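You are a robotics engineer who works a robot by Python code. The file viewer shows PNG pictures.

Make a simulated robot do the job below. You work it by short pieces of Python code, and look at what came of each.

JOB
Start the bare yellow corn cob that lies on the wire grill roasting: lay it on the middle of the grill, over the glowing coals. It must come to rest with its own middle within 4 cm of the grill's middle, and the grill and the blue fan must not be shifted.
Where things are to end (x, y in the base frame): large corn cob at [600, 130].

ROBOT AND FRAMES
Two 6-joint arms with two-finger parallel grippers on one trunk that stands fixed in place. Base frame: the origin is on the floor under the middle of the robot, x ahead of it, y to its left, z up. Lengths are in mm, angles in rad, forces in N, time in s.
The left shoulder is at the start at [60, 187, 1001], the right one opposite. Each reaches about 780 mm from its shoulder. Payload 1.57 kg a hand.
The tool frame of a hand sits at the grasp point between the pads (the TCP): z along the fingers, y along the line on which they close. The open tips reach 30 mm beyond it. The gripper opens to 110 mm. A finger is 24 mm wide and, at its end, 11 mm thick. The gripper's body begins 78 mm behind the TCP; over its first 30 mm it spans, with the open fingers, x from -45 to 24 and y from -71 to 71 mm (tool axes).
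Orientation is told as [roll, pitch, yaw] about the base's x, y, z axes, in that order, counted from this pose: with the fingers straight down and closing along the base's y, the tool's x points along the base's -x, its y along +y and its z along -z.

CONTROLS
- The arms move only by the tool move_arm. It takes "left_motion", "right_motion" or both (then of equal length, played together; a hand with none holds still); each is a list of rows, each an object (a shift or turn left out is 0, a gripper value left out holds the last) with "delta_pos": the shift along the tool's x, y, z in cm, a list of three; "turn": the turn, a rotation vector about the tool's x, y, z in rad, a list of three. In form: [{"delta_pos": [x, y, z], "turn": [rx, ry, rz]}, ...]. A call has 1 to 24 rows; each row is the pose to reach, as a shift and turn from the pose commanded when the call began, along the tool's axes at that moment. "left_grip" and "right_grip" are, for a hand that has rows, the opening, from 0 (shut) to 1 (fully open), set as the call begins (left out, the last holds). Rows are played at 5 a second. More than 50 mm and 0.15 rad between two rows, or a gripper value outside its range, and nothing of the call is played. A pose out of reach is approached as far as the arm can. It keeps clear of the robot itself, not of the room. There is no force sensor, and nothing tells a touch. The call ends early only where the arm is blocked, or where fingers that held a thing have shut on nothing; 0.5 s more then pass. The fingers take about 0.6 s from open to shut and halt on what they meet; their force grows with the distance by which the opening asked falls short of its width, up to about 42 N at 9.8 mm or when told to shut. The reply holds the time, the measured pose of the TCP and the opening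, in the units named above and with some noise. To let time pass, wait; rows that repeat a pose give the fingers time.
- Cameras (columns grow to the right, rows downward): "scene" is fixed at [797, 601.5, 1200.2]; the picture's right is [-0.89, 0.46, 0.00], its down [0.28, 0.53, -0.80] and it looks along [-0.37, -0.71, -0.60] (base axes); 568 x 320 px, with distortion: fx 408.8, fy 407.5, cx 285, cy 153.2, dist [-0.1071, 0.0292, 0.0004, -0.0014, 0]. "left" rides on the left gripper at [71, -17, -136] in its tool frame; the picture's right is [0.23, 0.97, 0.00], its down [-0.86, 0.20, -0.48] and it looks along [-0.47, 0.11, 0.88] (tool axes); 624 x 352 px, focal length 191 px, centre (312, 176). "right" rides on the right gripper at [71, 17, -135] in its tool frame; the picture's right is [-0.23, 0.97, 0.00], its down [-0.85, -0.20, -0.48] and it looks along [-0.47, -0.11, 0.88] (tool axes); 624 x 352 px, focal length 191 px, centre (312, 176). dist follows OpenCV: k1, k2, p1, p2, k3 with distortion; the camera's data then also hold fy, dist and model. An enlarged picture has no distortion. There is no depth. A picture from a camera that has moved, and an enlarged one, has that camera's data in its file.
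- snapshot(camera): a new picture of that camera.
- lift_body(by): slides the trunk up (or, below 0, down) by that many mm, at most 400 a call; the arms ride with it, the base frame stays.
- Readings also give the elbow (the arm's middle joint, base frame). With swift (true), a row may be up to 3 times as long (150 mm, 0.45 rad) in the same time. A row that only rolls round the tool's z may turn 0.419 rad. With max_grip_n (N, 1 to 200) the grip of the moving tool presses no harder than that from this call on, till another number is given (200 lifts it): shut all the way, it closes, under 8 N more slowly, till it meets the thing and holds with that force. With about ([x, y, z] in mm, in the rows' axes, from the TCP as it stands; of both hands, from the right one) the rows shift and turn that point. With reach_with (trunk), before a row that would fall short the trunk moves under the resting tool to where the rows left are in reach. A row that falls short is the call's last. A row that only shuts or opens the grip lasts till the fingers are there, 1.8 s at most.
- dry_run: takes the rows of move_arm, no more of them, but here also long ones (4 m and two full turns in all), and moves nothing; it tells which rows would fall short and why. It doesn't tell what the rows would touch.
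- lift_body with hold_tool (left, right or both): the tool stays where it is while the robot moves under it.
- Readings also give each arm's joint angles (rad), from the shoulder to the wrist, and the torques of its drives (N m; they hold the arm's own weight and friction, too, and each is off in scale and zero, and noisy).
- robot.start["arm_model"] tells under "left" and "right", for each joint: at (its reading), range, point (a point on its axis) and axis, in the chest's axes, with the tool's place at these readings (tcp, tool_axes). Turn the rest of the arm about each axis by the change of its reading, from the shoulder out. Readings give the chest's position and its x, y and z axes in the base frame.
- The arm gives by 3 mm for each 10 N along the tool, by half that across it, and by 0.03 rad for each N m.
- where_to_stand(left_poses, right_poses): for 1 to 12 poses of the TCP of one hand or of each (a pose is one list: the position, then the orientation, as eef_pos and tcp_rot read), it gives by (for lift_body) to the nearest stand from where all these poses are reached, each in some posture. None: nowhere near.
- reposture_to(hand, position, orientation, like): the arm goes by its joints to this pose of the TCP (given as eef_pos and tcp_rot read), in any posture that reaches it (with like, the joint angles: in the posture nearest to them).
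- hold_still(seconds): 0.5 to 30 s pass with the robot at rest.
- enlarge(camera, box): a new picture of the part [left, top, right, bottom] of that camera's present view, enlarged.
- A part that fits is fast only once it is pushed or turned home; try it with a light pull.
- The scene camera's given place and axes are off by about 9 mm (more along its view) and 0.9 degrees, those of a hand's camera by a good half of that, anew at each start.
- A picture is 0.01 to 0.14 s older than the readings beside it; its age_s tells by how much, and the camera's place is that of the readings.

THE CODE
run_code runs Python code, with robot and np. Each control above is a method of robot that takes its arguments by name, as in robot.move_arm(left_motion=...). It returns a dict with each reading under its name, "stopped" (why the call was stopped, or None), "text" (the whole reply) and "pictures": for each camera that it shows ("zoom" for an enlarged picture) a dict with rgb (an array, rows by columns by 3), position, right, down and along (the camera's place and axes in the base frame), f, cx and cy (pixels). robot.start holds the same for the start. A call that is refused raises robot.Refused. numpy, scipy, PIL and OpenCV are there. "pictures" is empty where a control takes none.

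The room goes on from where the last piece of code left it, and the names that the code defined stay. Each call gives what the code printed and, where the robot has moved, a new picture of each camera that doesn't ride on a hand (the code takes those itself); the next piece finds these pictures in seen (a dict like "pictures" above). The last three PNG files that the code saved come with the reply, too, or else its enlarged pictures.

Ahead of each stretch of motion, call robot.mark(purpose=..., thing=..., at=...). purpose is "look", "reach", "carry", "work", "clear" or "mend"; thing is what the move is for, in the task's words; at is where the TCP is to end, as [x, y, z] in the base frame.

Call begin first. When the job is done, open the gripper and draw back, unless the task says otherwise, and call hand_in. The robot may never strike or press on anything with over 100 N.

Request:
begin()

```text
The code runs in /workdir/runs/start0.
clock: 0.0
left_eef_pos: [403.4, 220.3, 919.5]
left_tcp_rot: [0.0, 0.0, -0.002]
left_opening: 110.1
left_joint angles: [0.094, 0.283, 0.0, 1.836, 0.0, 1.021, -0.094]
left_joint torques: [-0.36, -11.13, -0.12, -3.5, 0.07, -0.06, 0.01]
left_elbow: [172.3, 199.5, 1265.9]
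right_eef_pos: [389.8, -116.4, 846.5]
right_tcp_rot: [0.0, 0.002, 0.0]
right_opening: 110.2
right_joint angles: [-0.213, 0.396, 0.0, 1.997, 0.0, 0.747, 0.213]
right_joint torques: [1.25, -9.91, 0.69, -3.84, -0.03, 0.03, -0.17]
right_elbow: [196.6, -158.3, 1252.9]
trunk travel left (down, up): [-529.0, 461.0]
chest position: [1.7, 0.2, 1000.0]
chest axes: [[1.0, 0.0, -0.0011], [0.0, 1.0, -0.0003], [0.0011, 0.0003, 1.0]]
at 0 s; pictures: scene
```

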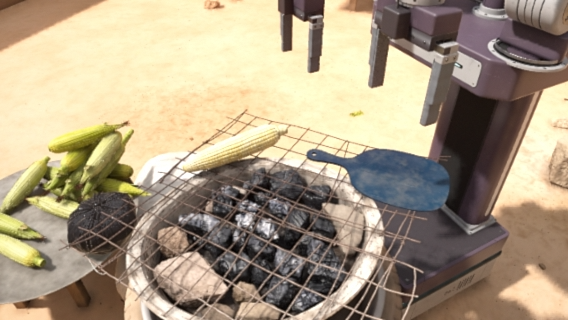

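```python
from PIL import Image
import json
print({k:v for k,v in robot.start.items() if k not in ('pictures','text')})
P={}
for c in ['scene','left','right']:
    r=robot.snapshot(camera=c)
    p=r['pictures'][c]; P[c]=p
    print(c,{k:v for k,v in p.items() if k!='rgb'})
    im=Image.fromarray(p['rgb']); im=im.resize((im.width*2,im.height*2),Image.LANCZOS); im.save(f'{c}0.png')
```

```text
{'stopped': None, 'clock': 0.0, 'left_eef_pos': [403.4, 220.3, 919.5], 'left_tcp_rot': [0.0, 0.0, -0.002], 'left_opening': 110.1, 'left_joint angles': [0.094, 0.283, 0.0, 1.836, 0.0, 1.021, -0.094], 'left_joint torques': [-0.36, -11.13, -0.12, -3.5, 0.07, -0.06, 0.01], 'left_elbow': [172.3, 199.5, 1265.9], 'right_eef_pos': [389.8, -116.4, 846.5], 'right_tcp_rot': [0.0, 0.002, 0.0], 'right_opening': 110.2, 'right_joint angles': [-0.213, 0.396, 0.0, 1.997, 0.0, 0.747, 0.213], 'right_joint torques': [1.25, -9.91, 0.69, -3.84, -0.03, 0.03, -0.17], 'right_elbow': [196.6, -158.3, 1252.9], 'trunk travel left (down, up)': [-529.0, 461.0], 'chest position': [1.7, 0.2, 1000.0], 'chest axes': [[1.0, 0.0, -0.0011], [0.0, 1.0, -0.0003], [0.0011, 0.0003, 1.0]], 'arm_model': {'left': {'at': [0.09442, 0.28274, 0.0, 1.83696, -0.00052, 1.02172, -0.09407], 'range': [[-2.25147, 2.25147], [-0.31416, 2.70526], [0.0, 0.0], [0.03491, 2.56563], [-2.86234, 2.86234], [-0.95993, 2.00713], [-3.00197, 3.00197]], 'point': [[59.0, 187.1, -99.5], [58.9, 187.1, 0.5], [82.6, 189.3, 82.8], [169.9, 197.5, 265.6], [255.5, 205.6, 252.2], [400.8, 219.4, 163.3], [400.9, 219.5, 93.3]], 'axis': [[-0.0011, -0.0003, 1.0], [-0.0943, 0.9955, 0.0002], [0.0, 0.0, 0.0], [-0.0943, 0.9955, 0.0002], [-0.8499, -0.0806, 0.5207], [-0.094, 0.9956, 0.0006], [-0.0014, -0.0007, 1.0]], 'slides': [False, False, False, False, False, False, False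], 'tcp': [401.1, 219.6, -79.7], 'tool_axes': [[-1.0, 0.0, -0.0014], [0.0, 1.0, 0.0007], [0.0014, 0.0007, -1.0]]}, 'right': {'at': [-0.21241, 0.39671, 0.0, 1.99735, 0.0, 0.74752, 0.21223], 'range': [[-2.25147, 2.25147], [-0.31416, 2.70526], [0.0, 0.0], [0.03491, 2.56563], [-2.86234, 2.86234], [-0.95993, 2.00713], [-3.00197, 3.00197]], 'point': [[59.0, -187.6, -99.7], [58.9, -187.7, 0.3], [91.2, -180.7, 79.4], [196.6, -158.0, 251.1], [274.1, -141.3, 214.9], [387.8, -116.8, 89.7], [387.8, -116.7, 19.7]], 'axis': [[0.0011, 0.0003, -1.0], [-0.2108, 0.9775, 0.0001], [0.0, 0.0, 0.0], [-0.2108, 0.9775, 0.0001], [0.6654, 0.1435, -0.7326], [-0.2108, 0.9775, 0.0001], [0.0012, 0.0003, -1.0]], 'slides': [False, False, False, False, False, False, False], 'tcp': [388.1, -116.7, -153.3], 'tool_axes': [[-1.0, -0.0001, -0.0012], [-0.0001, 1.0, 0.0003], [0.0012, 0.0003, -1.0]]}}}
scene {'position': array([ 797. ,  601.5, 1200.2]), 'right': array([-0.8857,  0.4643,  0.    ]), 'down': array([ 0.2789,  0.532 , -0.7995]), 'along': array([-0.3712, -0.7081, -0.6007]), 'f': 408.8, 'cx': 285.0, 'cy': 153.2, 'fy': 407.5, 'dist': array([-0.1071,  0.0292,  0.0004, -0.0014,  0.    ]), 'model': 'radial', 'age_s': 0.045}
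left {'position': array([ 331.1,  204. , 1054.2]), 'right': array([-0.2266,  0.9739, -0.0011]), 'down': array([0.855 , 0.1995, 0.4787]), 'along': array([ 0.4665,  0.1075, -0.8779]), 'f': 190.7, 'cx': 312.0, 'cy': 176.0, 'age_s': 0.032}
right {'position': array([320.9, -99.1, 982.4]), 'right': array([ 2.288e-01,  9.735e-01, -3.000e-04]), 'down': array([ 0.855 , -0.2008,  0.4781]), 'along': array([ 0.4653, -0.1096, -0.8783]), 'f': 190.7, 'cx': 312.0, 'cy': 176.0, 'age_s': 0.033}
at 0 s; pictures: scene0.png, left0.png, right0.png
```

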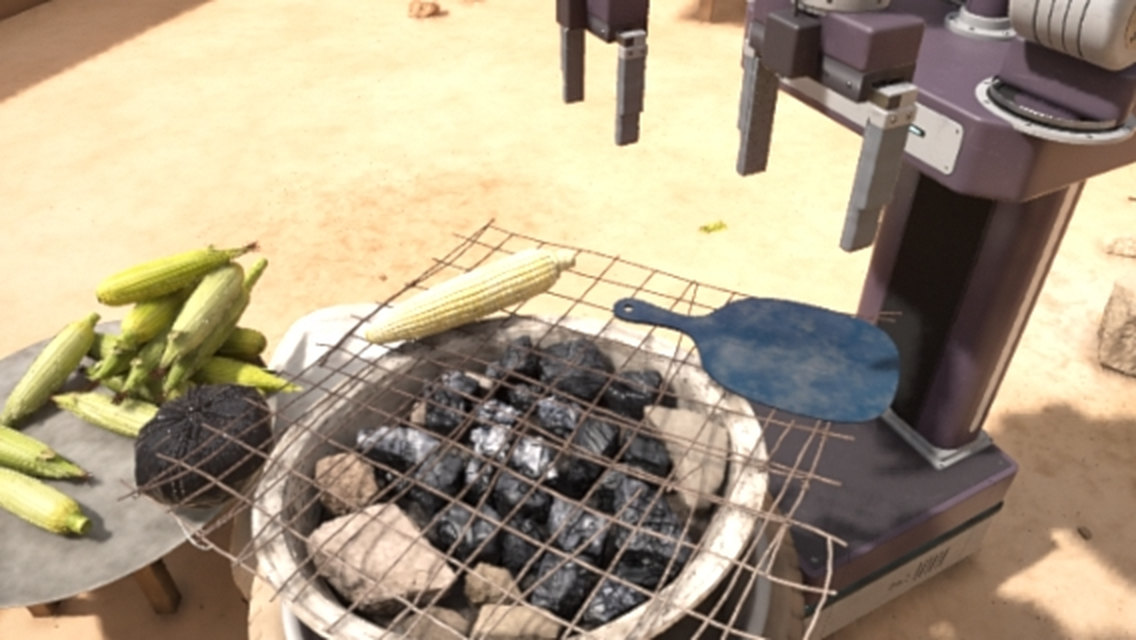

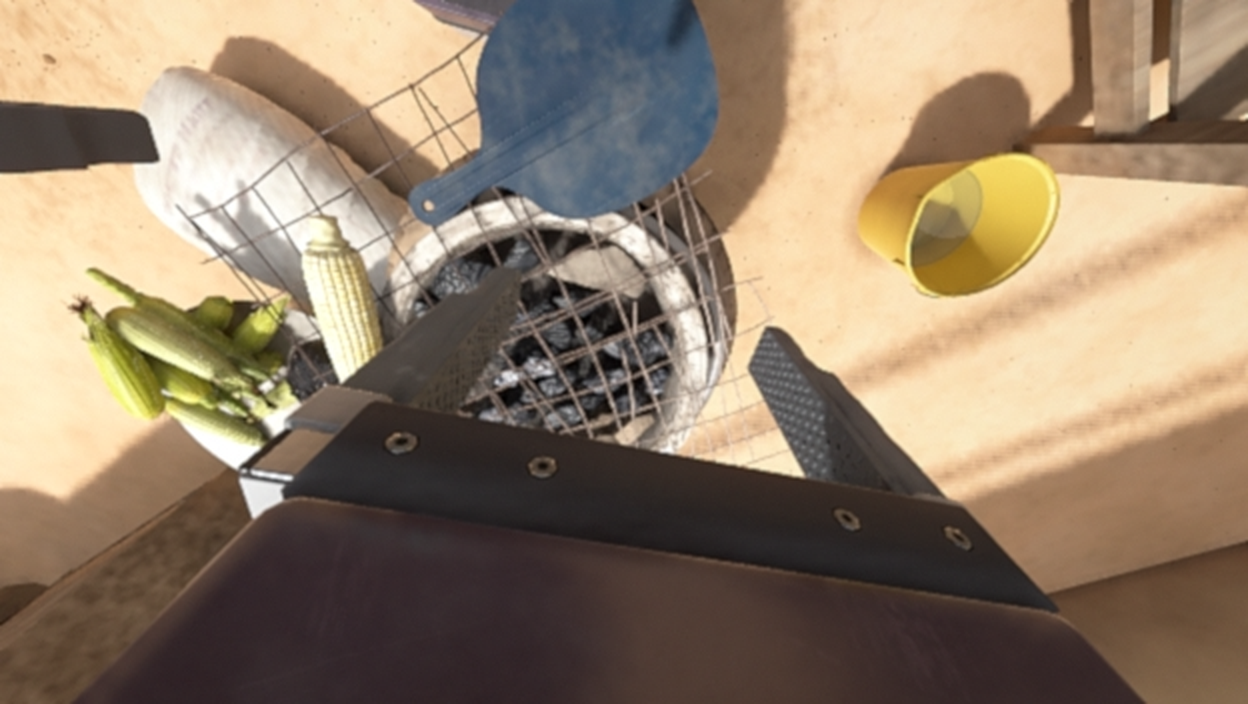

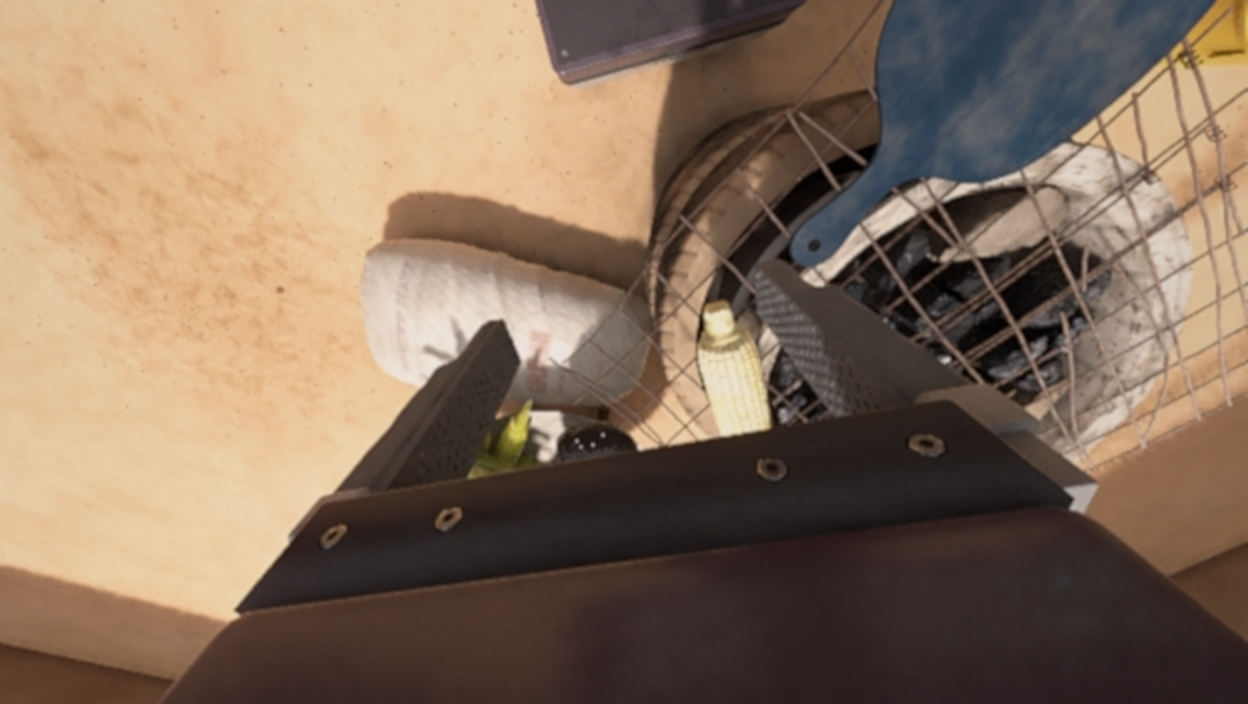

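```python
Z={}
def zoom(cam,box,name):
    r=robot.enlarge(camera=cam,box=box); p=r['pictures']['zoom']; Z[name]=p
    print(name,p['rgb'].shape,{k:v for k,v in p.items() if k!='rgb'})
    Image.fromarray(p['rgb']).save(name+'.png'); return p
zoom('scene',[165,95,335,191],'zs');
zoom('left',[80,60,290,200],'zl');
zoom('right',[265,90,455,230],'zr');
```

```text
zs (319, 568, 3) {'position': array([ 797. ,  601.5, 1200.2]), 'right': array([-0.8857,  0.4643,  0.    ]), 'down': array([ 0.2789,  0.532 , -0.7995]), 'along': array([-0.3712, -0.7081, -0.6007]), 'f': 1340.5, 'cx': 400.4, 'cy': 193.5, 'age_s': 0.045}
zl (352, 624, 3) {'position': array([ 331.1,  204. , 1054.2]), 'right': array([-0.2266,  0.9739, -0.0011]), 'down': array([0.855 , 0.1995, 0.4787]), 'along': array([ 0.4665,  0.1075, -0.8779]), 'f': 479.4, 'cx': 631.3, 'cy': 291.7, 'age_s': 0.032}
zr (352, 624, 3) {'position': array([320.9, -99.1, 982.4]), 'right': array([ 2.288e-01,  9.735e-01, -3.000e-04]), 'down': array([ 0.855 , -0.2008,  0.4781]), 'along': array([ 0.4653, -0.1096, -0.8783]), 'f': 479.4, 'cx': 191.3, 'cy': 216.2, 'age_s': 0.033}
at 0 s; pictures: zs.png, zl.png, zr.png
```

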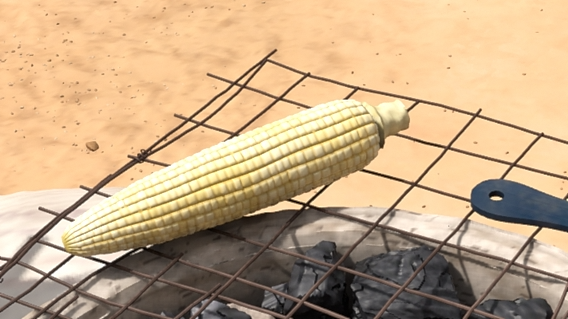

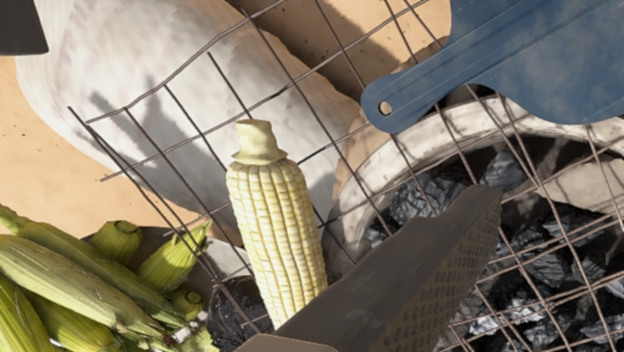

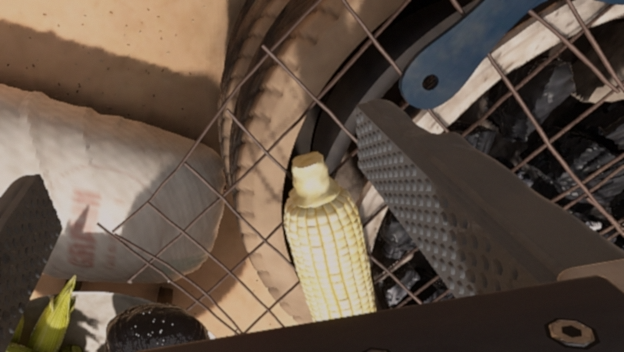

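```python
import cv2
def ray(p,u,v):
    if 'dist' in p and p.get('dist') is not None:
        K=np.array([[p['f'],0,p['cx']],[0,p['fy'],p['cy']],[0,0,1]])
        x,y=cv2.undistortPoints(np.array([[[u,v]]],float),K,np.array(p['dist']))[0,0]
    else: x,y=(u-p['cx'])/p['f'],(v-p['cy'])/p['f']
    d=x*np.array(p['right'])+y*np.array(p['down'])+np.array(p['along'])
    return np.array(p['position'],float),d/np.linalg.norm(d)
def tri(obs):
    A=np.zeros((3,3));b=np.zeros(3);R=[ray(*o) for o in obs]
    for o,d in R:
        M=np.eye(3)-np.outer(d,d);A+=M;b+=M@o
    X=np.linalg.solve(A,b)
    return X.round(1),[round(float(np.linalg.norm(np.cross(X-o,d))),1) for o,d in R]
def onz(p,u,v,z):
    o,d=ray(p,u,v);return (o+d*(z-o[2])/d[2]).round(1)
def proj(p,X):
    q=np.array(X,float)-p['position'];x,y,z=q@p['right'],q@p['down'],q@p['along']
    x/=z;y/=z
    if p.get('dist') is not None:
        k1,k2,p1,p2,k3=p['dist'];r2=x*x+y*y;s=1+k1*r2+k2*r2*r2
        x,y=x*s+2*p1*x*y+p2*(r2+2*x*x),y*s+p1*(r2+2*y*y)+2*p2*x*y
    return np.array([p['cx']+p['f']*x,p['cy']+p.get('fy',p['f'])*y])
pts={'hole':[(496.5,196),(385,108),(430.5,82)],'stem':[(404,115),(253,123),(308,158)],'corner':[(266,59),(85,123),(110,232)],'collar':[(378,125),(260,158),(314,196)]}
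for k,v in pts.items():
    o=[(Z[n],*uv) for n,uv in zip(['zs','zl','zr'],v)]
    print(k,tri(o),'LR',tri(o[1:]),'SR',tri([o[0],o[2]]),'SL',tri(o[:2]))
for z in (720,730,740,750,760): print(z,onz(Z['zs'],64,242,z),onz(Z['zs'],404,115,z))
```

```text
hole (array([423.3,  31. , 681.4]), [7.3, 7.6, 1.7]) LR (array([424.5,  34. , 670.6]), [1.1, 1.1]) SR (array([423.2,  26.5, 684.8]), [2.8, 2.8]) SL (array([424.3,  34.1, 685.2]), [7.2, 7.2])
stem (array([448.2, -51.8, 701.4]), [7.0, 7.4, 2.5]) LR (array([451.6, -51.5, 688.9]), [0.1, 0.1]) SR (array([446.8, -55.7, 705.1]), [2.7, 2.7]) SL (array([449.7, -46.3, 706.6]), [6.6, 6.6])
corner (array([ 486.3, -198.5,  674.5]), [8.9, 9.0, 3.1]) LR (array([ 493.2, -205.8,  655. ]), [0.2, 0.2]) SR (array([ 484.8, -201.4,  679.1]), [4.4, 4.4]) SL (array([ 487.9, -191.2,  680.1]), [8.4, 8.4])
collar (array([472.2, -49.4, 703.2]), [5.5, 7.7, 3.7]) LR (array([478.6, -50.6, 688.9]), [1.5, 1.5]) SR (array([470.4, -53.6, 706.8]), [0.2, 0.2]) SL (array([472.2, -41.6, 709.6]), [5.4, 5.4])
720 [691.1 -12.7 720. ] [459.  -38.3 720. ]
730 [6.933e+02 1.000e-01 7.300e+02] [466. -25. 730.]
740 [695.5  12.8 740. ] [473.  -11.7 740. ]
750 [697.7  25.6 750. ] [480.1   1.6 750. ]
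760 [699.9  38.4 760. ] [487.1  15.  760. ]
at 0 s; pictures: none, as the robot has not moved
```

```python
zoom('scene',[255,20,355,76],'zfr');
zoom('scene',[340,55,475,131],'zfl');
for h,n in (('right','zfr'),('left','zfl')):
    t=np.array(robot.start[h+'_eef_pos'])
    im=Z[n]['rgb'].copy(); im=cv2.resize(im,None,fx=2,fy=2,interpolation=cv2.INTER_CUBIC)
    for sx in (-12,12):
        for y in (-66,-55,55,66):
            uv=proj(Z[n],t+[sx,y,-30]); print(h,sx,y,uv.round(1))
            cv2.circle(im,tuple(int(a*2) for a in uv),2,(255,0,0),-1)
    Image.fromarray(im).save(n+'.png')
```

```text
zfr (319, 568, 3) {'position': array([ 797. ,  601.5, 1200.2]), 'right': array([-0.8857,  0.4643,  0.    ]), 'down': array([ 0.2789,  0.532 , -0.7995]), 'along': array([-0.3712, -0.7081, -0.6007]), 'f': 2250.2, 'cx': 171.7, 'cy': 747.1, 'age_s': 0.045}
zfl (319, 568, 3) {'position': array([ 797. ,  601.5, 1200.2]), 'right': array([-0.8857,  0.4643,  0.    ]), 'down': array([ 0.2789,  0.532 , -0.7995]), 'along': array([-0.3712, -0.7081, -0.6007]), 'f': 1644.9, 'cx': -221.6, 'cy': 408.8, 'age_s': 0.045}
right -12 -66 [189.2 203.9]
right -12 -55 [201.7 213.5]
right -12 55 [338.7 318.9]
right -12 66 [353.8 330.5]
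right 12 -66 [138.1 214.9]
right 12 -55 [150.2 224.7]
right 12 55 [284.  332.1]
right 12 66 [298.7 344. ]
left -12 -66 [159.8 150.6]
left -12 -55 [177.4 162.4]
left -12 55 [379.9 298. ]
left -12 66 [403.3 313.7]
left 12 -66 [110.8 164.1]
left 12 -55 [128.1 176.2]
left 12 55 [327. 316.]
left 12 66 [350.  332.1]
at 0 s; pictures: zfr.png, zfl.png
```

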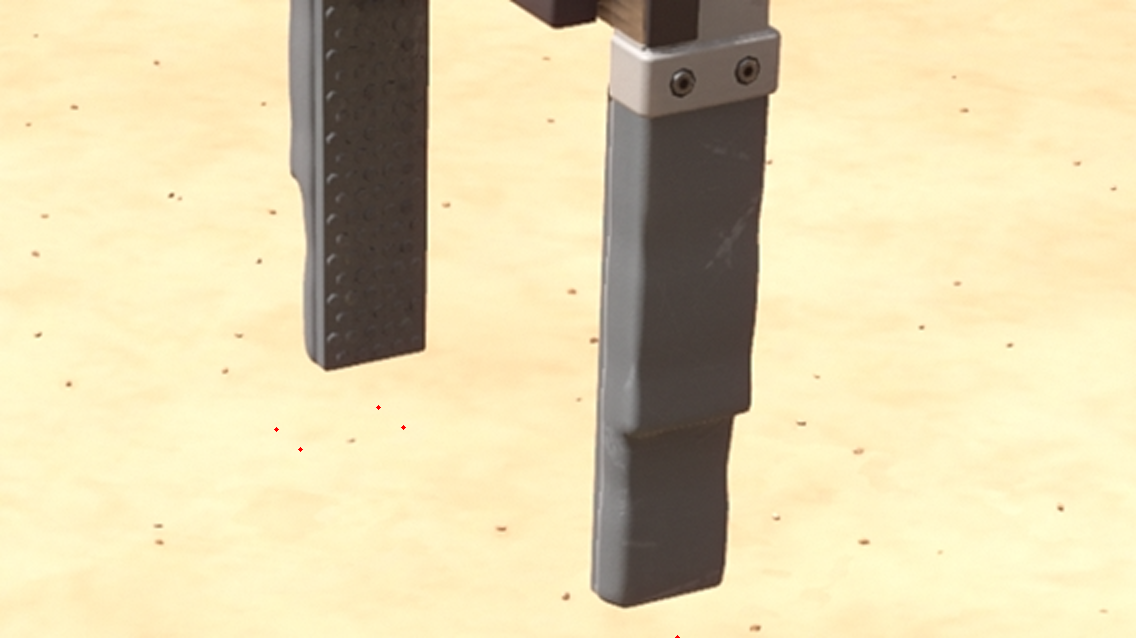

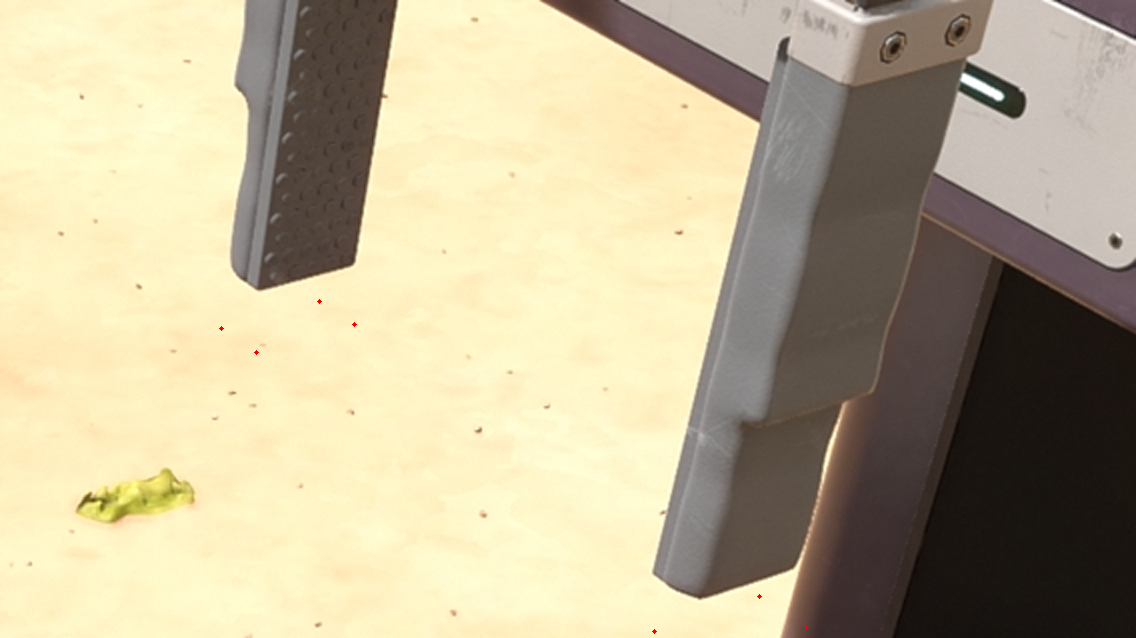

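```python
def up(n,k=2):
    im=cv2.resize(Z[n]['rgb'],None,fx=k,fy=k,interpolation=cv2.INTER_CUBIC);Image.fromarray(im).save(n+'.png');return im
zoom('right',[230,100,410,201],'zrf');
zoom('left',[235,110,415,211],'zlf');
for h,n in (('right','zrf'),('left','zlf')):
    t=np.array(robot.start[h+'_eef_pos'])
    im=up(n)
    for sx in (-12,12):
        for y in (-55,55):
            uv=proj(Z[n],t+[sx,y,-30]); print(h,sx,y,(2*uv).round(1))
            cv2.circle(im,tuple(int(a*2) for a in uv),3,(255,0,0),-1)
    Image.fromarray(im).save(n+'.png')
zoom('scene',[50,95,460,320],'zg');up('zg');
```

```text
zrf (352, 624, 3) {'position': array([320.9, -99.1, 982.4]), 'right': array([ 2.288e-01,  9.735e-01, -3.000e-04]), 'down': array([ 0.855 , -0.2008,  0.4781]), 'along': array([ 0.4653, -0.1096, -0.8783]), 'f': 661.0, 'cx': 284.3, 'cy': 264.4, 'age_s': 0.033}
zlf (352, 624, 3) {'position': array([ 331.1,  204. , 1054.2]), 'right': array([-0.2266,  0.9739, -0.0011]), 'down': array([0.855 , 0.1995, 0.4787]), 'along': array([ 0.4665,  0.1075, -0.8779]), 'f': 661.0, 'cx': 266.9, 'cy': 229.7, 'age_s': 0.032}
right -12 -55 [147.9 410.3]
right -12 55 [960.1 228. ]
right 12 -55 [210.4 559. ]
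right 12 55 [976.2 398.1]
left -12 -55 [132.5 184.9]
left -12 55 [943.9 363.7]
left 12 -55 [117.5 352.9]
left 12 55 [882.4 510.9]
zg (319, 568, 3) {'position': array([ 797. ,  601.5, 1200.2]), 'right': array([-0.8857,  0.4643,  0.    ]), 'down': array([ 0.2789,  0.532 , -0.7995]), 'along': array([-0.3712, -0.7081, -0.6007]), 'f': 541.9, 'cx': 326.6, 'cy': 83.1, 'age_s': 0.045}
at 0 s; pictures: zrf.png, zlf.png, zg.png
```

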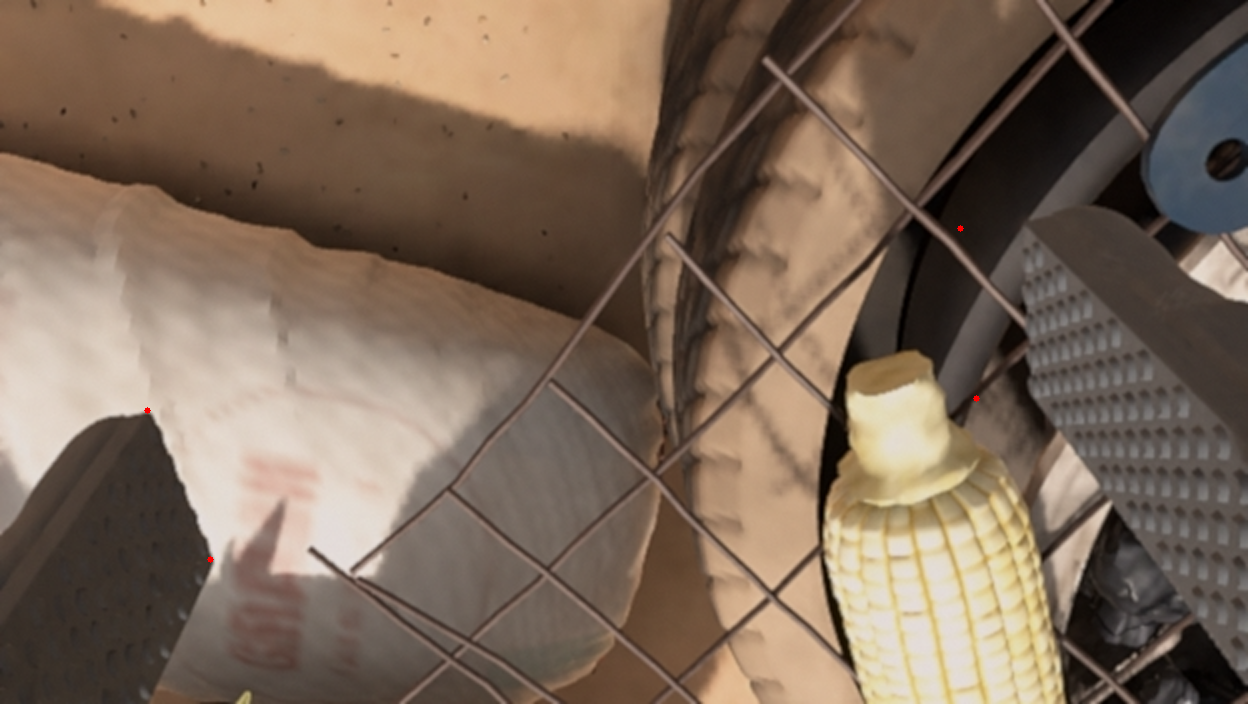

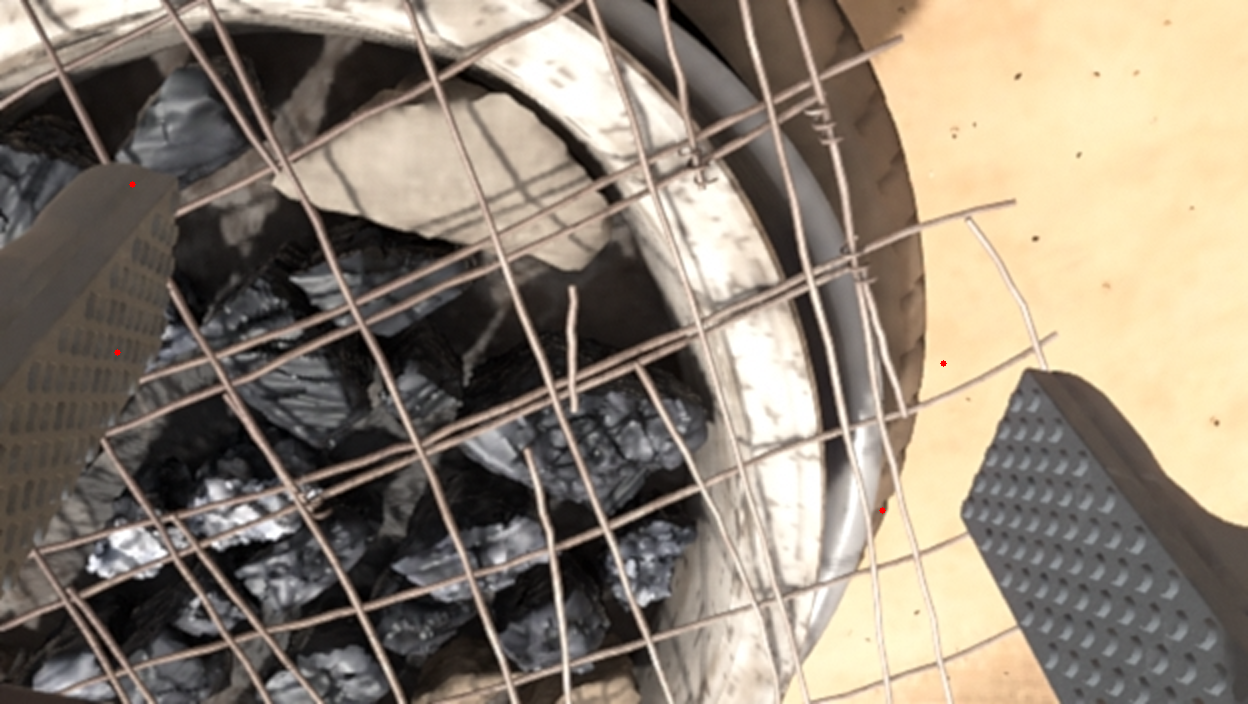

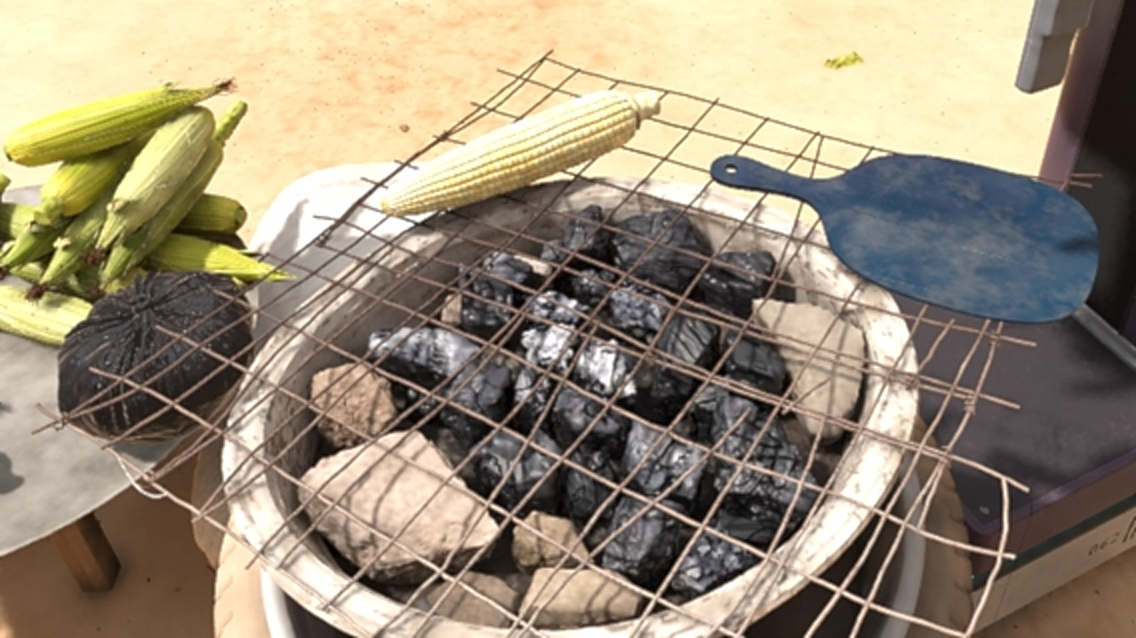

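```python
from scipy.optimize import least_squares
from scipy.spatial.transform import Rotation as Rot
R0=np.diag([-1.,1,-1])
def Rtool(rpy): return Rot.from_euler('xyz',rpy).as_matrix()@R0
camof={'zs':'scene','zfr':'scene','zfl':'scene','zg':'scene','zl':'left','zlf':'left','zr':'right','zrf':'right','L0':'left','R0':'right'}
Z['L0']=P['left'];Z['R0']=P['right']
def corr(p,e):
    q=dict(p);A=np.array([p['right'],p['down'],p['along']]).T
    q['position']=np.array(p['position'])+A@e[:3];B=A@Rot.from_rotvec(e[3:]).as_matrix()
    q['right'],q['down'],q['along']=B.T;return q
TR=np.array(robot.start['right_eef_pos']);TL=np.array(robot.start['left_eef_pos'])
known=[('zfr',TR,12,-55,326,371),('zfr',TR,-12,-55,426,349),('zfr',TR,12,55,591,590),
('zfl',TL,12,-55,259,290),('zfl',TL,-12,-55,355,264),('zfl',TL,12,55,653,573),
('zrf',TR,-12,-55,150,412),('zrf',TR,12,-55,211,560),('zrf',TR,-12,55,1026,222),('zrf',TR,12,55,1030,392),
('zlf',TL,-12,-55,179,177),('zlf',TL,12,-55,162,345),('zlf',TL,-12,55,1027,368),('zlf',TL,12,55,961,516)]
ties={'hole':[('zs',496.5,196),('zl',385,108),('zrf',613,80)],
'end0':[('zs',276,50),('zl',69,107),('zrf',155.5,274.5)],
'c0':[('zs',266,59),('zl',85,123),('zrf',177,287)],
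'c1':[('zs',308,74),('zl',125,109),('zrf',224.5,244.5)],
'c2':[('zs',357,88),('zl',165,85),('zrf',275.5,190.5)],
'c3':[('zs',418,101),('zl',209,53),('zrf',333.5,118)],
'c4':[('zs',480,110),('zrf',383,30)],
'e1':[('zg',510,203.5),('zlf',451,19)],'e2':[('zg',514.5,245),('zlf',507.5,101)],'e3':[('zg',507.5,278),('zlf',528,167)],'e4':[('zg',501.5,238.5),('zlf',484,109)],
'peb':[('zs',92,146),('R0',140,145),('L0',25,30)]}
ci={'scene':0,'left':1,'right':2}
def fit(tipsig=10):
    names=list(ties);X0=np.concatenate([tri([(Z[n],u,v) for n,u,v in ties[k]])[0] for k in names])
    def res(x):
        E=x[:18].reshape(3,6);L=x[18];X=x[19:].reshape(-1,3);r=[]
        C={n:corr(Z[n],E[ci[c]]) for n,c in camof.items()}
        for n,T,sx,y,u,v in known: r+=list((proj(C[n],T+[sx,y,-L])-[u/2,v/2])/2.5)
        for k,Xk in zip(names,X):
            for n,u,v in ties[k]: r+=list((proj(C[n],Xk)-[u,v])/1.2)
        r+=list(E[0]/[5,5,8,.009,.009,.009])+list(E[1]/[3,3,5,.005,.005,.005])+list(E[2]/[3,3,5,.005,.005,.005])+[(L-30)/tipsig]
        return np.array(r)
    s=least_squares(res,np.r_[np.zeros(18),30,X0],x_scale='jac')
    E=s.x[:18].reshape(3,6);print('cost',s.cost,'tip',s.x[18]);print(E.round(4))
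    print({k:v.round(1).tolist() for k,v in zip(names,s.x[19:].reshape(-1,3))});return E
np.set_printoptions(suppress=True)
for ts in (0.1,10):
    E=fit(ts)
    C={n:corr(Z[n],E[ci[c]]) for n,c in camof.items()}
    for k in ('stem','collar'): print(k,tri([(C[n],*uv) for n,uv in zip(['zs','zl','zr'],pts[k])]))
```

```text
cost 25.54893256569808 tip 29.99223622538015
[[ 2.2179  4.5597 -5.644  -0.0135 -0.0053 -0.0075]
 [-7.1072  0.39    7.1678  0.0046 -0.0064 -0.0003]
 [-3.2872 -1.8277 10.1461 -0.0071 -0.002  -0.0058]]
{'hole': [427.4, 25.7, 666.4], 'end0': [481.7, -213.0, 661.1], 'c0': [492.3, -204.7, 660.7], 'c1': [473.2, -171.8, 660.3], 'c2': [448.7, -138.2, 660.3], 'c3': [418.1, -101.9, 660.8], 'c4': [383.4, -72.8, 660.7], 'e1': [384.7, 314.1, 658.8], 'e2': [422.5, 364.3, 658.4], 'e3': [459.9, 393.9, 658.3], 'e4': [430.2, 351.6, 660.0], 'peb': [456.1, -1079.3, 9.2]}
stem (array([452.7, -57.6, 687.2]), [0.6, 1.0, 0.6])
collar (array([477. , -55.1, 689.2]), [3.7, 1.3, 2.9])
cost 23.457172429471814 tip 24.611243124129615
[[ 2.5987  1.0016 -8.0213 -0.0124 -0.0056 -0.0082]
 [-7.0479  2.873   2.5154  0.0044 -0.0067 -0.0004]
 [-3.3121  0.5958  5.5296 -0.0077 -0.0017 -0.0058]]
{'hole': [427.4, 25.7, 671.9], 'end0': [481.6, -212.8, 666.8], 'c0': [492.3, -204.5, 666.3], 'c1': [473.1, -171.6, 665.9], 'c2': [448.7, -138.1, 665.9], 'c3': [418.1, -101.9, 666.4], 'c4': [383.4, -72.8, 666.4], 'e1': [384.7, 313.9, 664.6], 'e2': [422.5, 364.1, 664.1], 'e3': [459.8, 393.7, 664.0], 'e4': [430.1, 351.3, 665.7], 'peb': [456.5, -1076.8, 17.4]}
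stem (array([452.7, -57.6, 692.8]), [0.7, 1.1, 0.6])
collar (array([476.9, -55.1, 694.8]), [3.8, 1.3, 3.0])
at 0 s; pictures: none, as the robot has not moved
```

```python
E=fit(1.5)
C={n:corr(Z[n],E[ci[c]]) for n,c in camof.items()}
for z in (672,678,684,690): print(z,'tip',onz(C['zs'],64,242,z))
# silhouette points of the cob
sil={'zs':[(340,100),(300,112),(250,131),(200,151),(150,175),(100,203),(360,169),(320,187),(270,206),(220,224),(170,240),(120,251)],
     'zl':[(228,190),(240,235),(256,280),(272,322),(306,188),(319,235),(327,280)],
     'zrf':[(412,265),(415,300),(425,340),(515,265),(524,300),(531,340)]}
st=tri([(C[n],*uv) for n,uv in zip(['zs','zl','zr'],pts['stem'])])[0]
def dist_s(a,d,o,r):
    n=np.cross(d,r);n/=np.linalg.norm(n);s=np.linalg.lstsq(np.c_[d,-r],o-a,rcond=None)[0][0]
    return s,(o-a)@n
for z in (675,682,689):
    tip=onz(C['zs'],64,242,z);d=tip-st;Lc=np.linalg.norm(d);d/=Lc
    print('z',z,'len',Lc,'mid',(tip+st)/2,'yaw',np.arctan2(d[1],d[0]))
    for n,l in sil.items(): print(n,[tuple(np.round(dist_s(st,d,*ray(C[n],*uv)),1).tolist()) for uv in l])
for uv in [(551,52),(35,425),(1100,180),(1015,556),(320,245)]: print(uv,onz(C['zg'],uv[0]/2,uv[1]/2,661))
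rim=np.array([onz(C['zg'],u/2,v/2,657) for u,v in [(222,450),(250,365),(350,268),(600,178),(720,187),(900,310),(918,400),(880,510),(770,605),(250,545),(330,620)]])
A=np.c_[2*rim[:,:2],np.ones(len(rim))];s=np.linalg.lstsq(A,(rim[:,:2]**2).sum(1),rcond=None)[0];print('rim',s[:2],np.sqrt(s[2]+s[0]**2+s[1]**2))
im=up('zg');cv2.circle(im,tuple(int(a*2) for a in proj(C['zg'],[600,130,661])),6,(255,0,0),-1);Image.fromarray(im).save('zg.png')
```

```text
cost 25.029753595937013 tip 28.656586818882296
[[ 2.3128  3.6771 -6.2334 -0.0132 -0.0054 -0.0076]
 [-7.0925  1.0063  6.013   0.0046 -0.0065 -0.0003]
 [-3.2933 -1.2262  9.0003 -0.0073 -0.0019 -0.0058]]
{'hole': [427.4, 25.7, 667.7], 'end0': [481.7, -212.9, 662.5], 'c0': [492.3, -204.6, 662.1], 'c1': [473.2, -171.7, 661.7], 'c2': [448.7, -138.1, 661.7], 'c3': [418.1, -101.9, 662.2], 'c4': [383.4, -72.8, 662.1], 'e1': [384.7, 314.0, 660.2], 'e2': [422.5, 364.3, 659.8], 'e3': [459.9, 393.9, 659.7], 'e4': [430.2, 351.5, 661.4], 'peb': [456.2, -1078.7, 11.2]}
672 tip [691.4 -50.3 672. ]
678 tip [692.6 -42.9 678. ]
684 tip [693.8 -35.4 684. ]
690 tip [695.1 -27.9 690. ]
z 675 len 239.93842960226277 mid [572.35 -52.1  681.8 ] yaw 0.04593506950502985
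zs [(39.1, -23.9), (68.3, -25.5), (104.7, -24.9), (140.3, -23.8), (175.7, -20.4), (211.1, -14.8), (43.1, 23.7), (73.7, 25.3), (110.1, 25.0), (145.2, 24.2), (178.8, 22.2), (210.3, 17.4)]
zl [(50.1, -24.5), (87.3, -24.6), (129.5, -22.2), (174.1, -18.9), (51.4, 24.3), (93.7, 27.4), (138.9, 27.5)]
zrf [(39.8, -22.5), (61.4, -24.6), (89.0, -23.9), (48.7, 26.1), (70.4, 28.6), (97.0, 29.9)]
z 682 len 241.59499166994334 mid [573.05 -47.75 685.3 ] yaw 0.08166260430814956
zs [(39.9, -23.8), (69.5, -25.4), (106.3, -24.8), (142.1, -23.6), (177.6, -20.2), (212.9, -14.6), (43.9, 23.7), (75.0, 25.2), (111.7, 24.9), (147.0, 24.0), (180.7, 22.0), (212.1, 17.2)]
zl [(49.0, -24.9), (85.3, -25.4), (126.1, -23.3), (168.9, -20.5), (51.0, 23.6), (92.3, 26.1), (135.9, 25.5)]
zrf [(37.9, -24.0), (58.7, -26.9), (85.4, -27.1), (49.5, 24.1), (71.1, 25.6), (97.3, 25.9)]
z 689 len 243.85971377002804 mid [573.8 -43.4 688.8] yaw 0.11672543760465827
zs [(40.7, -23.8), (70.8, -25.3), (108.1, -24.6), (144.2, -23.4), (179.9, -20.0), (215.2, -14.4), (44.8, 23.6), (76.4, 25.1), (113.6, 24.7), (149.1, 23.8), (182.9, 21.8), (214.4, 17.1)]
zl [(48.0, -25.3), (83.5, -26.1), (123.1, -24.4), (164.3, -22.0), (50.6, 22.9), (91.0, 24.9), (133.3, 23.7)]
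zrf [(36.1, -25.3), (56.2, -28.9), (81.9, -30.1), (50.1, 22.1), (71.5, 22.8), (97.2, 22.0)]
(551, 52) [ 483.3 -213.1  661. ]
(35, 425) [940.4  47.5 661. ]
(1100, 180) [166.1 166.2 661. ]
(1015, 556) [460.3 394.6 661. ]
(320, 245) [742.6 -39.6 661. ]
rim [619.2350465  157.80291917] 214.79502855832914
at 0 s; pictures: zg.png
```

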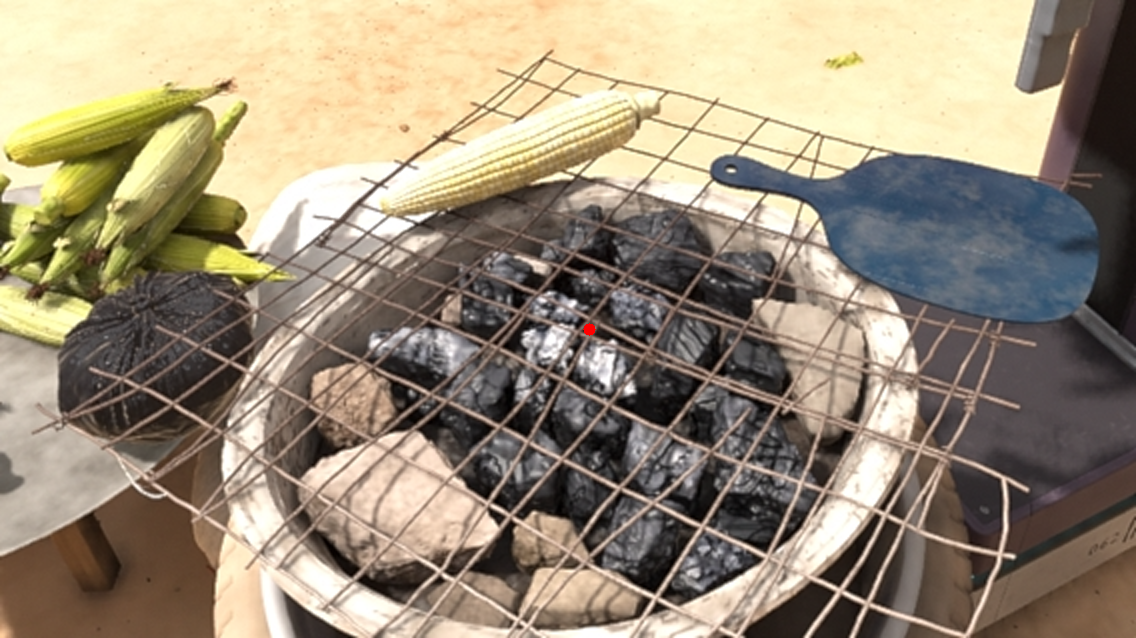

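```python
from scipy.spatial.transform import Slerp
cmd={'p':TR.copy(),'R':Rtool(robot.start['right_tcp_rot'])}
def rows(poses):
    return [{'delta_pos':(cmd['R'].T@(np.array(p)-cmd['p'])/10).tolist(),'turn':Rot.from_matrix(cmd['R'].T@R).as_rotvec().tolist()} for p,R in poses]
for t,yw in ((0.45,0.4),(0.55,0.35),(0.6,0.3),(0.6,0.08)):
    Rg=Rtool([0,-t,0.08]);Rp=Rtool([0,-t,yw]);G=np.array([560,-49,700.]);Pl=np.array([588,126,700.])
    r=robot.dry_run(right_motion=rows([(G-90*Rg[:,2],Rg),(G,Rg),(G+[0,0,50],Rg),(Pl+[0,0,50],Rp),(Pl,Rp),(Pl-120*Rp[:,2],Rp)]))
    print(t,yw,r['text'])
print([onz(C['zg'],u/2,v/2,667).tolist() for u,v in [(712,170),(822,225),(850,270),(900,295),(1000,320)]])
```

```text
0.45 0.4 every row is in reach
0.55 0.35 every row is in reach
0.6 0.3 every row is in reach
0.6 0.08 right hand would fall short: row 6 (row 6: the arm would meet the other arm; short by 88.0 mm and 0.0 rad; the last pose is in reach with the trunk moved by -100.0 mm; with reach_with the robot looks for a place from which the rows are in reach)
[[441.6, 20.2, 667.0], [401.1, 116.5, 667.0], [411.1, 166.8, 667.0], [394.8, 203.6, 667.0], [348.9, 254.1, 667.0]]
at 0 s; pictures: scene
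```

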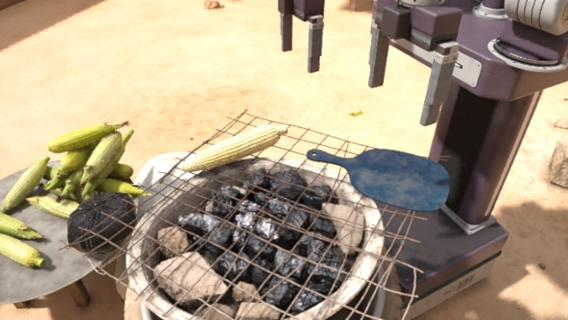

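```python
def path(ctrl,R1,n):
    # Bezier from the commanded pose through control points, eased
    cp=[cmd['p']]+[np.array(c,float) for c in ctrl];sl=Slerp([0,1],Rot.from_matrix([cmd['R'],R1]));out=[]
    for i in range(1,n+1):
        s=i/n;s=0.35*s+0.65*(3*s*s-2*s**3);q=cp
        while len(q)>1:q=[(1-s)*a+s*b for a,b in zip(q,q[1:])]
        out.append((q[0],sl(min(s,1)).as_matrix()))
    return out
def go(poses,**kw):
    r=robot.move_arm(right_motion=rows(poses),**kw);cmd['p'],cmd['R']=np.array(poses[-1][0]),poses[-1][1];print(r['stopped'],r['text']);return r
t=0.45;Rg=Rtool([0,-t,0.08]);G=np.array([562,-48.5,700.])
pre=G-75*Rg[:,2]
robot.mark(purpose='reach',thing='large corn cob',at=G.tolist())
r=go(path([pre-45*Rg[:,2],pre],Rg,9),right_grip=0.82)
p=robot.snapshot(camera='right')['pictures']['right'];Z['r1']=p
im=up('r1');c=corr(p,E[2])
tip=onz(C['zs'],64,242,682)
for X in (st,tip,(st+tip)/2): cv2.circle(im,tuple(int(a*2) for a in proj(c,X)),3,(255,0,0),-1)
for X in ([427.4,25.7,667.7],[492.3,-204.6,662.1],[448.7,-138.1,661.7],[418.1,-101.9,662.2]): cv2.circle(im,tuple(int(a*2) for a in proj(c,X)),3,(0,255,0),-1)
Image.fromarray(im).save('r1.png')
```

```text
None clock: 3.1
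left_eef_pos: [403.0, 220.4, 919.7]
left_tcp_rot: [0.0, 0.002, -0.002]
left_opening: 110.1
left_joint angles: [0.094, 0.281, 0.0, 1.838, 0.0, 1.023, -0.094]
left_joint torques: [-0.45, -10.88, -0.18, -3.58, 0.07, -0.07, 0.01]
left_elbow: [172.3, 199.5, 1265.9]
right_eef_pos: [530.6, -50.8, 768.7]
right_tcp_rot: [0.002, -0.451, 0.077]
right_opening: 90.0
right_joint angles: [-0.337, 0.766, 0.0, 1.813, -0.738, 0.164, 0.967]
right_joint torques: [1.24, -13.33, 0.62, -3.29, -0.06, -0.23, -0.19]
right_elbow: [272.1, -114.0, 1181.2]
right joints allow a turn about the tool's z of: [2.094, -4.014]
trunk travel left (down, up): [-529.0, 461.0]
chest position: [2.0, 0.4, 1000.0]
chest axes: [[1.0, 0.0, -0.0014], [0.0, 1.0, -0.0005], [0.0014, 0.0005, 1.0]]
at 3 s; pictures: scene, r1.png
```

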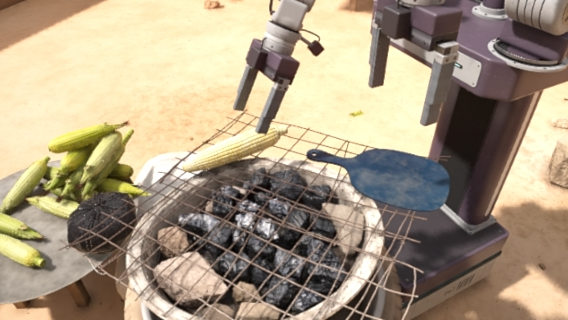

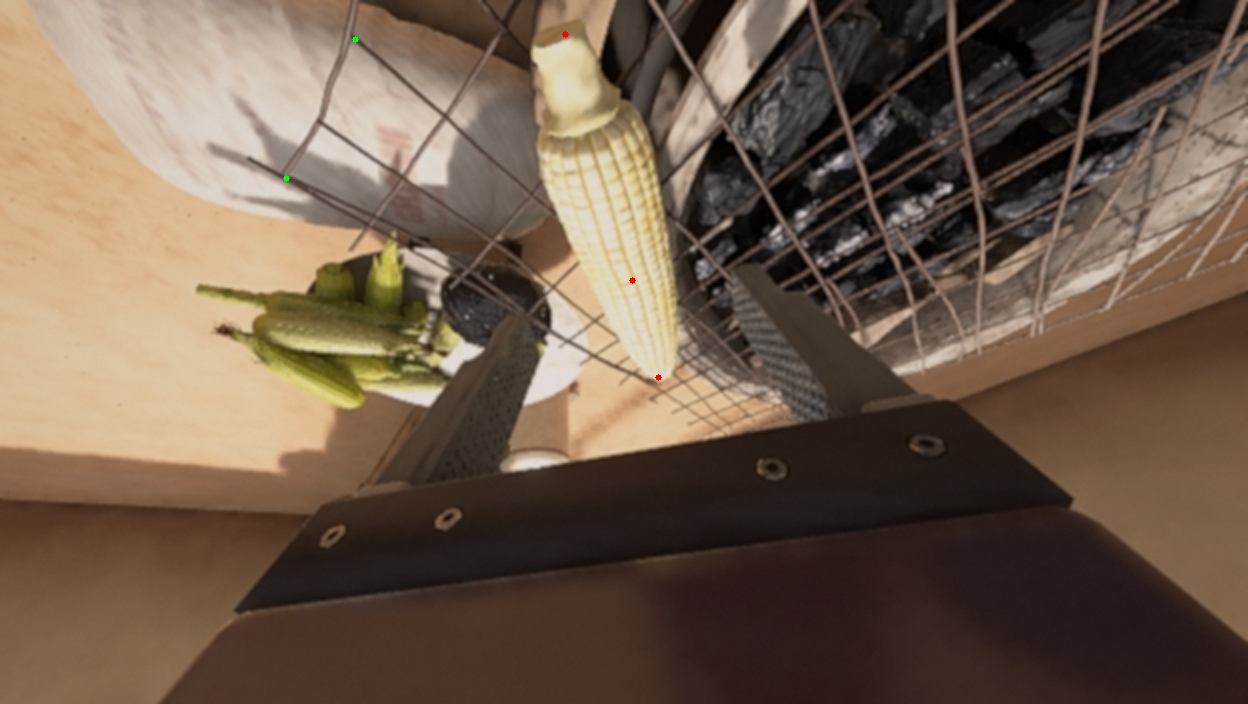

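```python
r=go(path([G],Rg,5))
r=go([(G,Rg)],right_grip=0,max_grip_n=25)
p=robot.snapshot(camera='right')['pictures']['right'];Z['r2']=p;up('r2')
zoom('scene',[165,95,335,191],'zs2');up('zs2');
```

```text
None clock: 4.6
left_eef_pos: [402.9, 220.4, 919.8]
left_tcp_rot: [0.0, 0.002, -0.002]
left_opening: 110.1
left_joint angles: [0.094, 0.279, 0.0, 1.84, 0.0, 1.023, -0.094]
left_joint torques: [-0.54, -10.58, -0.16, -3.7, 0.09, -0.03, -0.02]
left_elbow: [167.8, 197.1, 1266.5]
right_eef_pos: [562.7, -48.9, 700.3]
right_tcp_rot: [0.002, -0.449, 0.076]
right_opening: 90.0
right_joint angles: [-0.318, 1.028, 0.0, 1.59, -0.883, 0.133, 1.096]
right_joint torques: [1.61, -14.15, 0.72, -3.4, -0.05, -0.24, -0.22]
right_elbow: [308.7, -105.9, 1120.6]
right joints allow a turn about the tool's z of: [1.92, -4.189]
trunk travel left (down, up): [-529.0, 461.0]
chest position: [2.1, 0.4, 1000.0]
chest axes: [[1.0, 0.0, -0.0015], [0.0, 1.0, -0.0005], [0.0015, 0.0005, 1.0]]
None clock: 6.8
left_eef_pos: [403.0, 220.5, 919.6]
left_tcp_rot: [0.0, 0.002, -0.002]
left_opening: 110.1
left_joint angles: [0.094, 0.281, 0.0, 1.84, 0.0, 1.023, -0.094]
left_joint torques: [-0.54, -11.13, -0.14, -3.46, 0.08, -0.08, -0.01]
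left_elbow: [175.3, 197.5, 1268.4]
right_eef_pos: [562.4, -48.0, 699.8]
right_tcp_rot: [0.002, -0.454, 0.08]
right_opening: 46.2
right_joint angles: [-0.318, 1.028, 0.0, 1.588, -0.902, 0.131, 1.114]
right_joint torques: [1.22, -12.41, 0.56, -2.28, 0.06, 0.05, -0.17]
right_elbow: [308.5, -105.9, 1120.1]
right joints allow a turn about the tool's z of: [1.92, -4.189]
trunk travel left (down, up): [-529.0, 461.0]
chest position: [2.1, 0.5, 1000.1]
chest axes: [[1.0, 0.0, -0.0015], [0.0, 1.0, -0.0006], [0.0015, 0.0006, 1.0]]
zs2 (319, 568, 3) {'position': array([ 797. ,  601.5, 1200.2]), 'right': array([-0.8857,  0.4643,  0.    ]), 'down': array([ 0.2789,  0.532 , -0.7995]), 'along': array([-0.3712, -0.7081, -0.6007]), 'f': 1340.5, 'cx': 400.4, 'cy': 193.5, 'age_s': 0.019}
at 7 s; pictures: scene, r2.png, zs2.png
```

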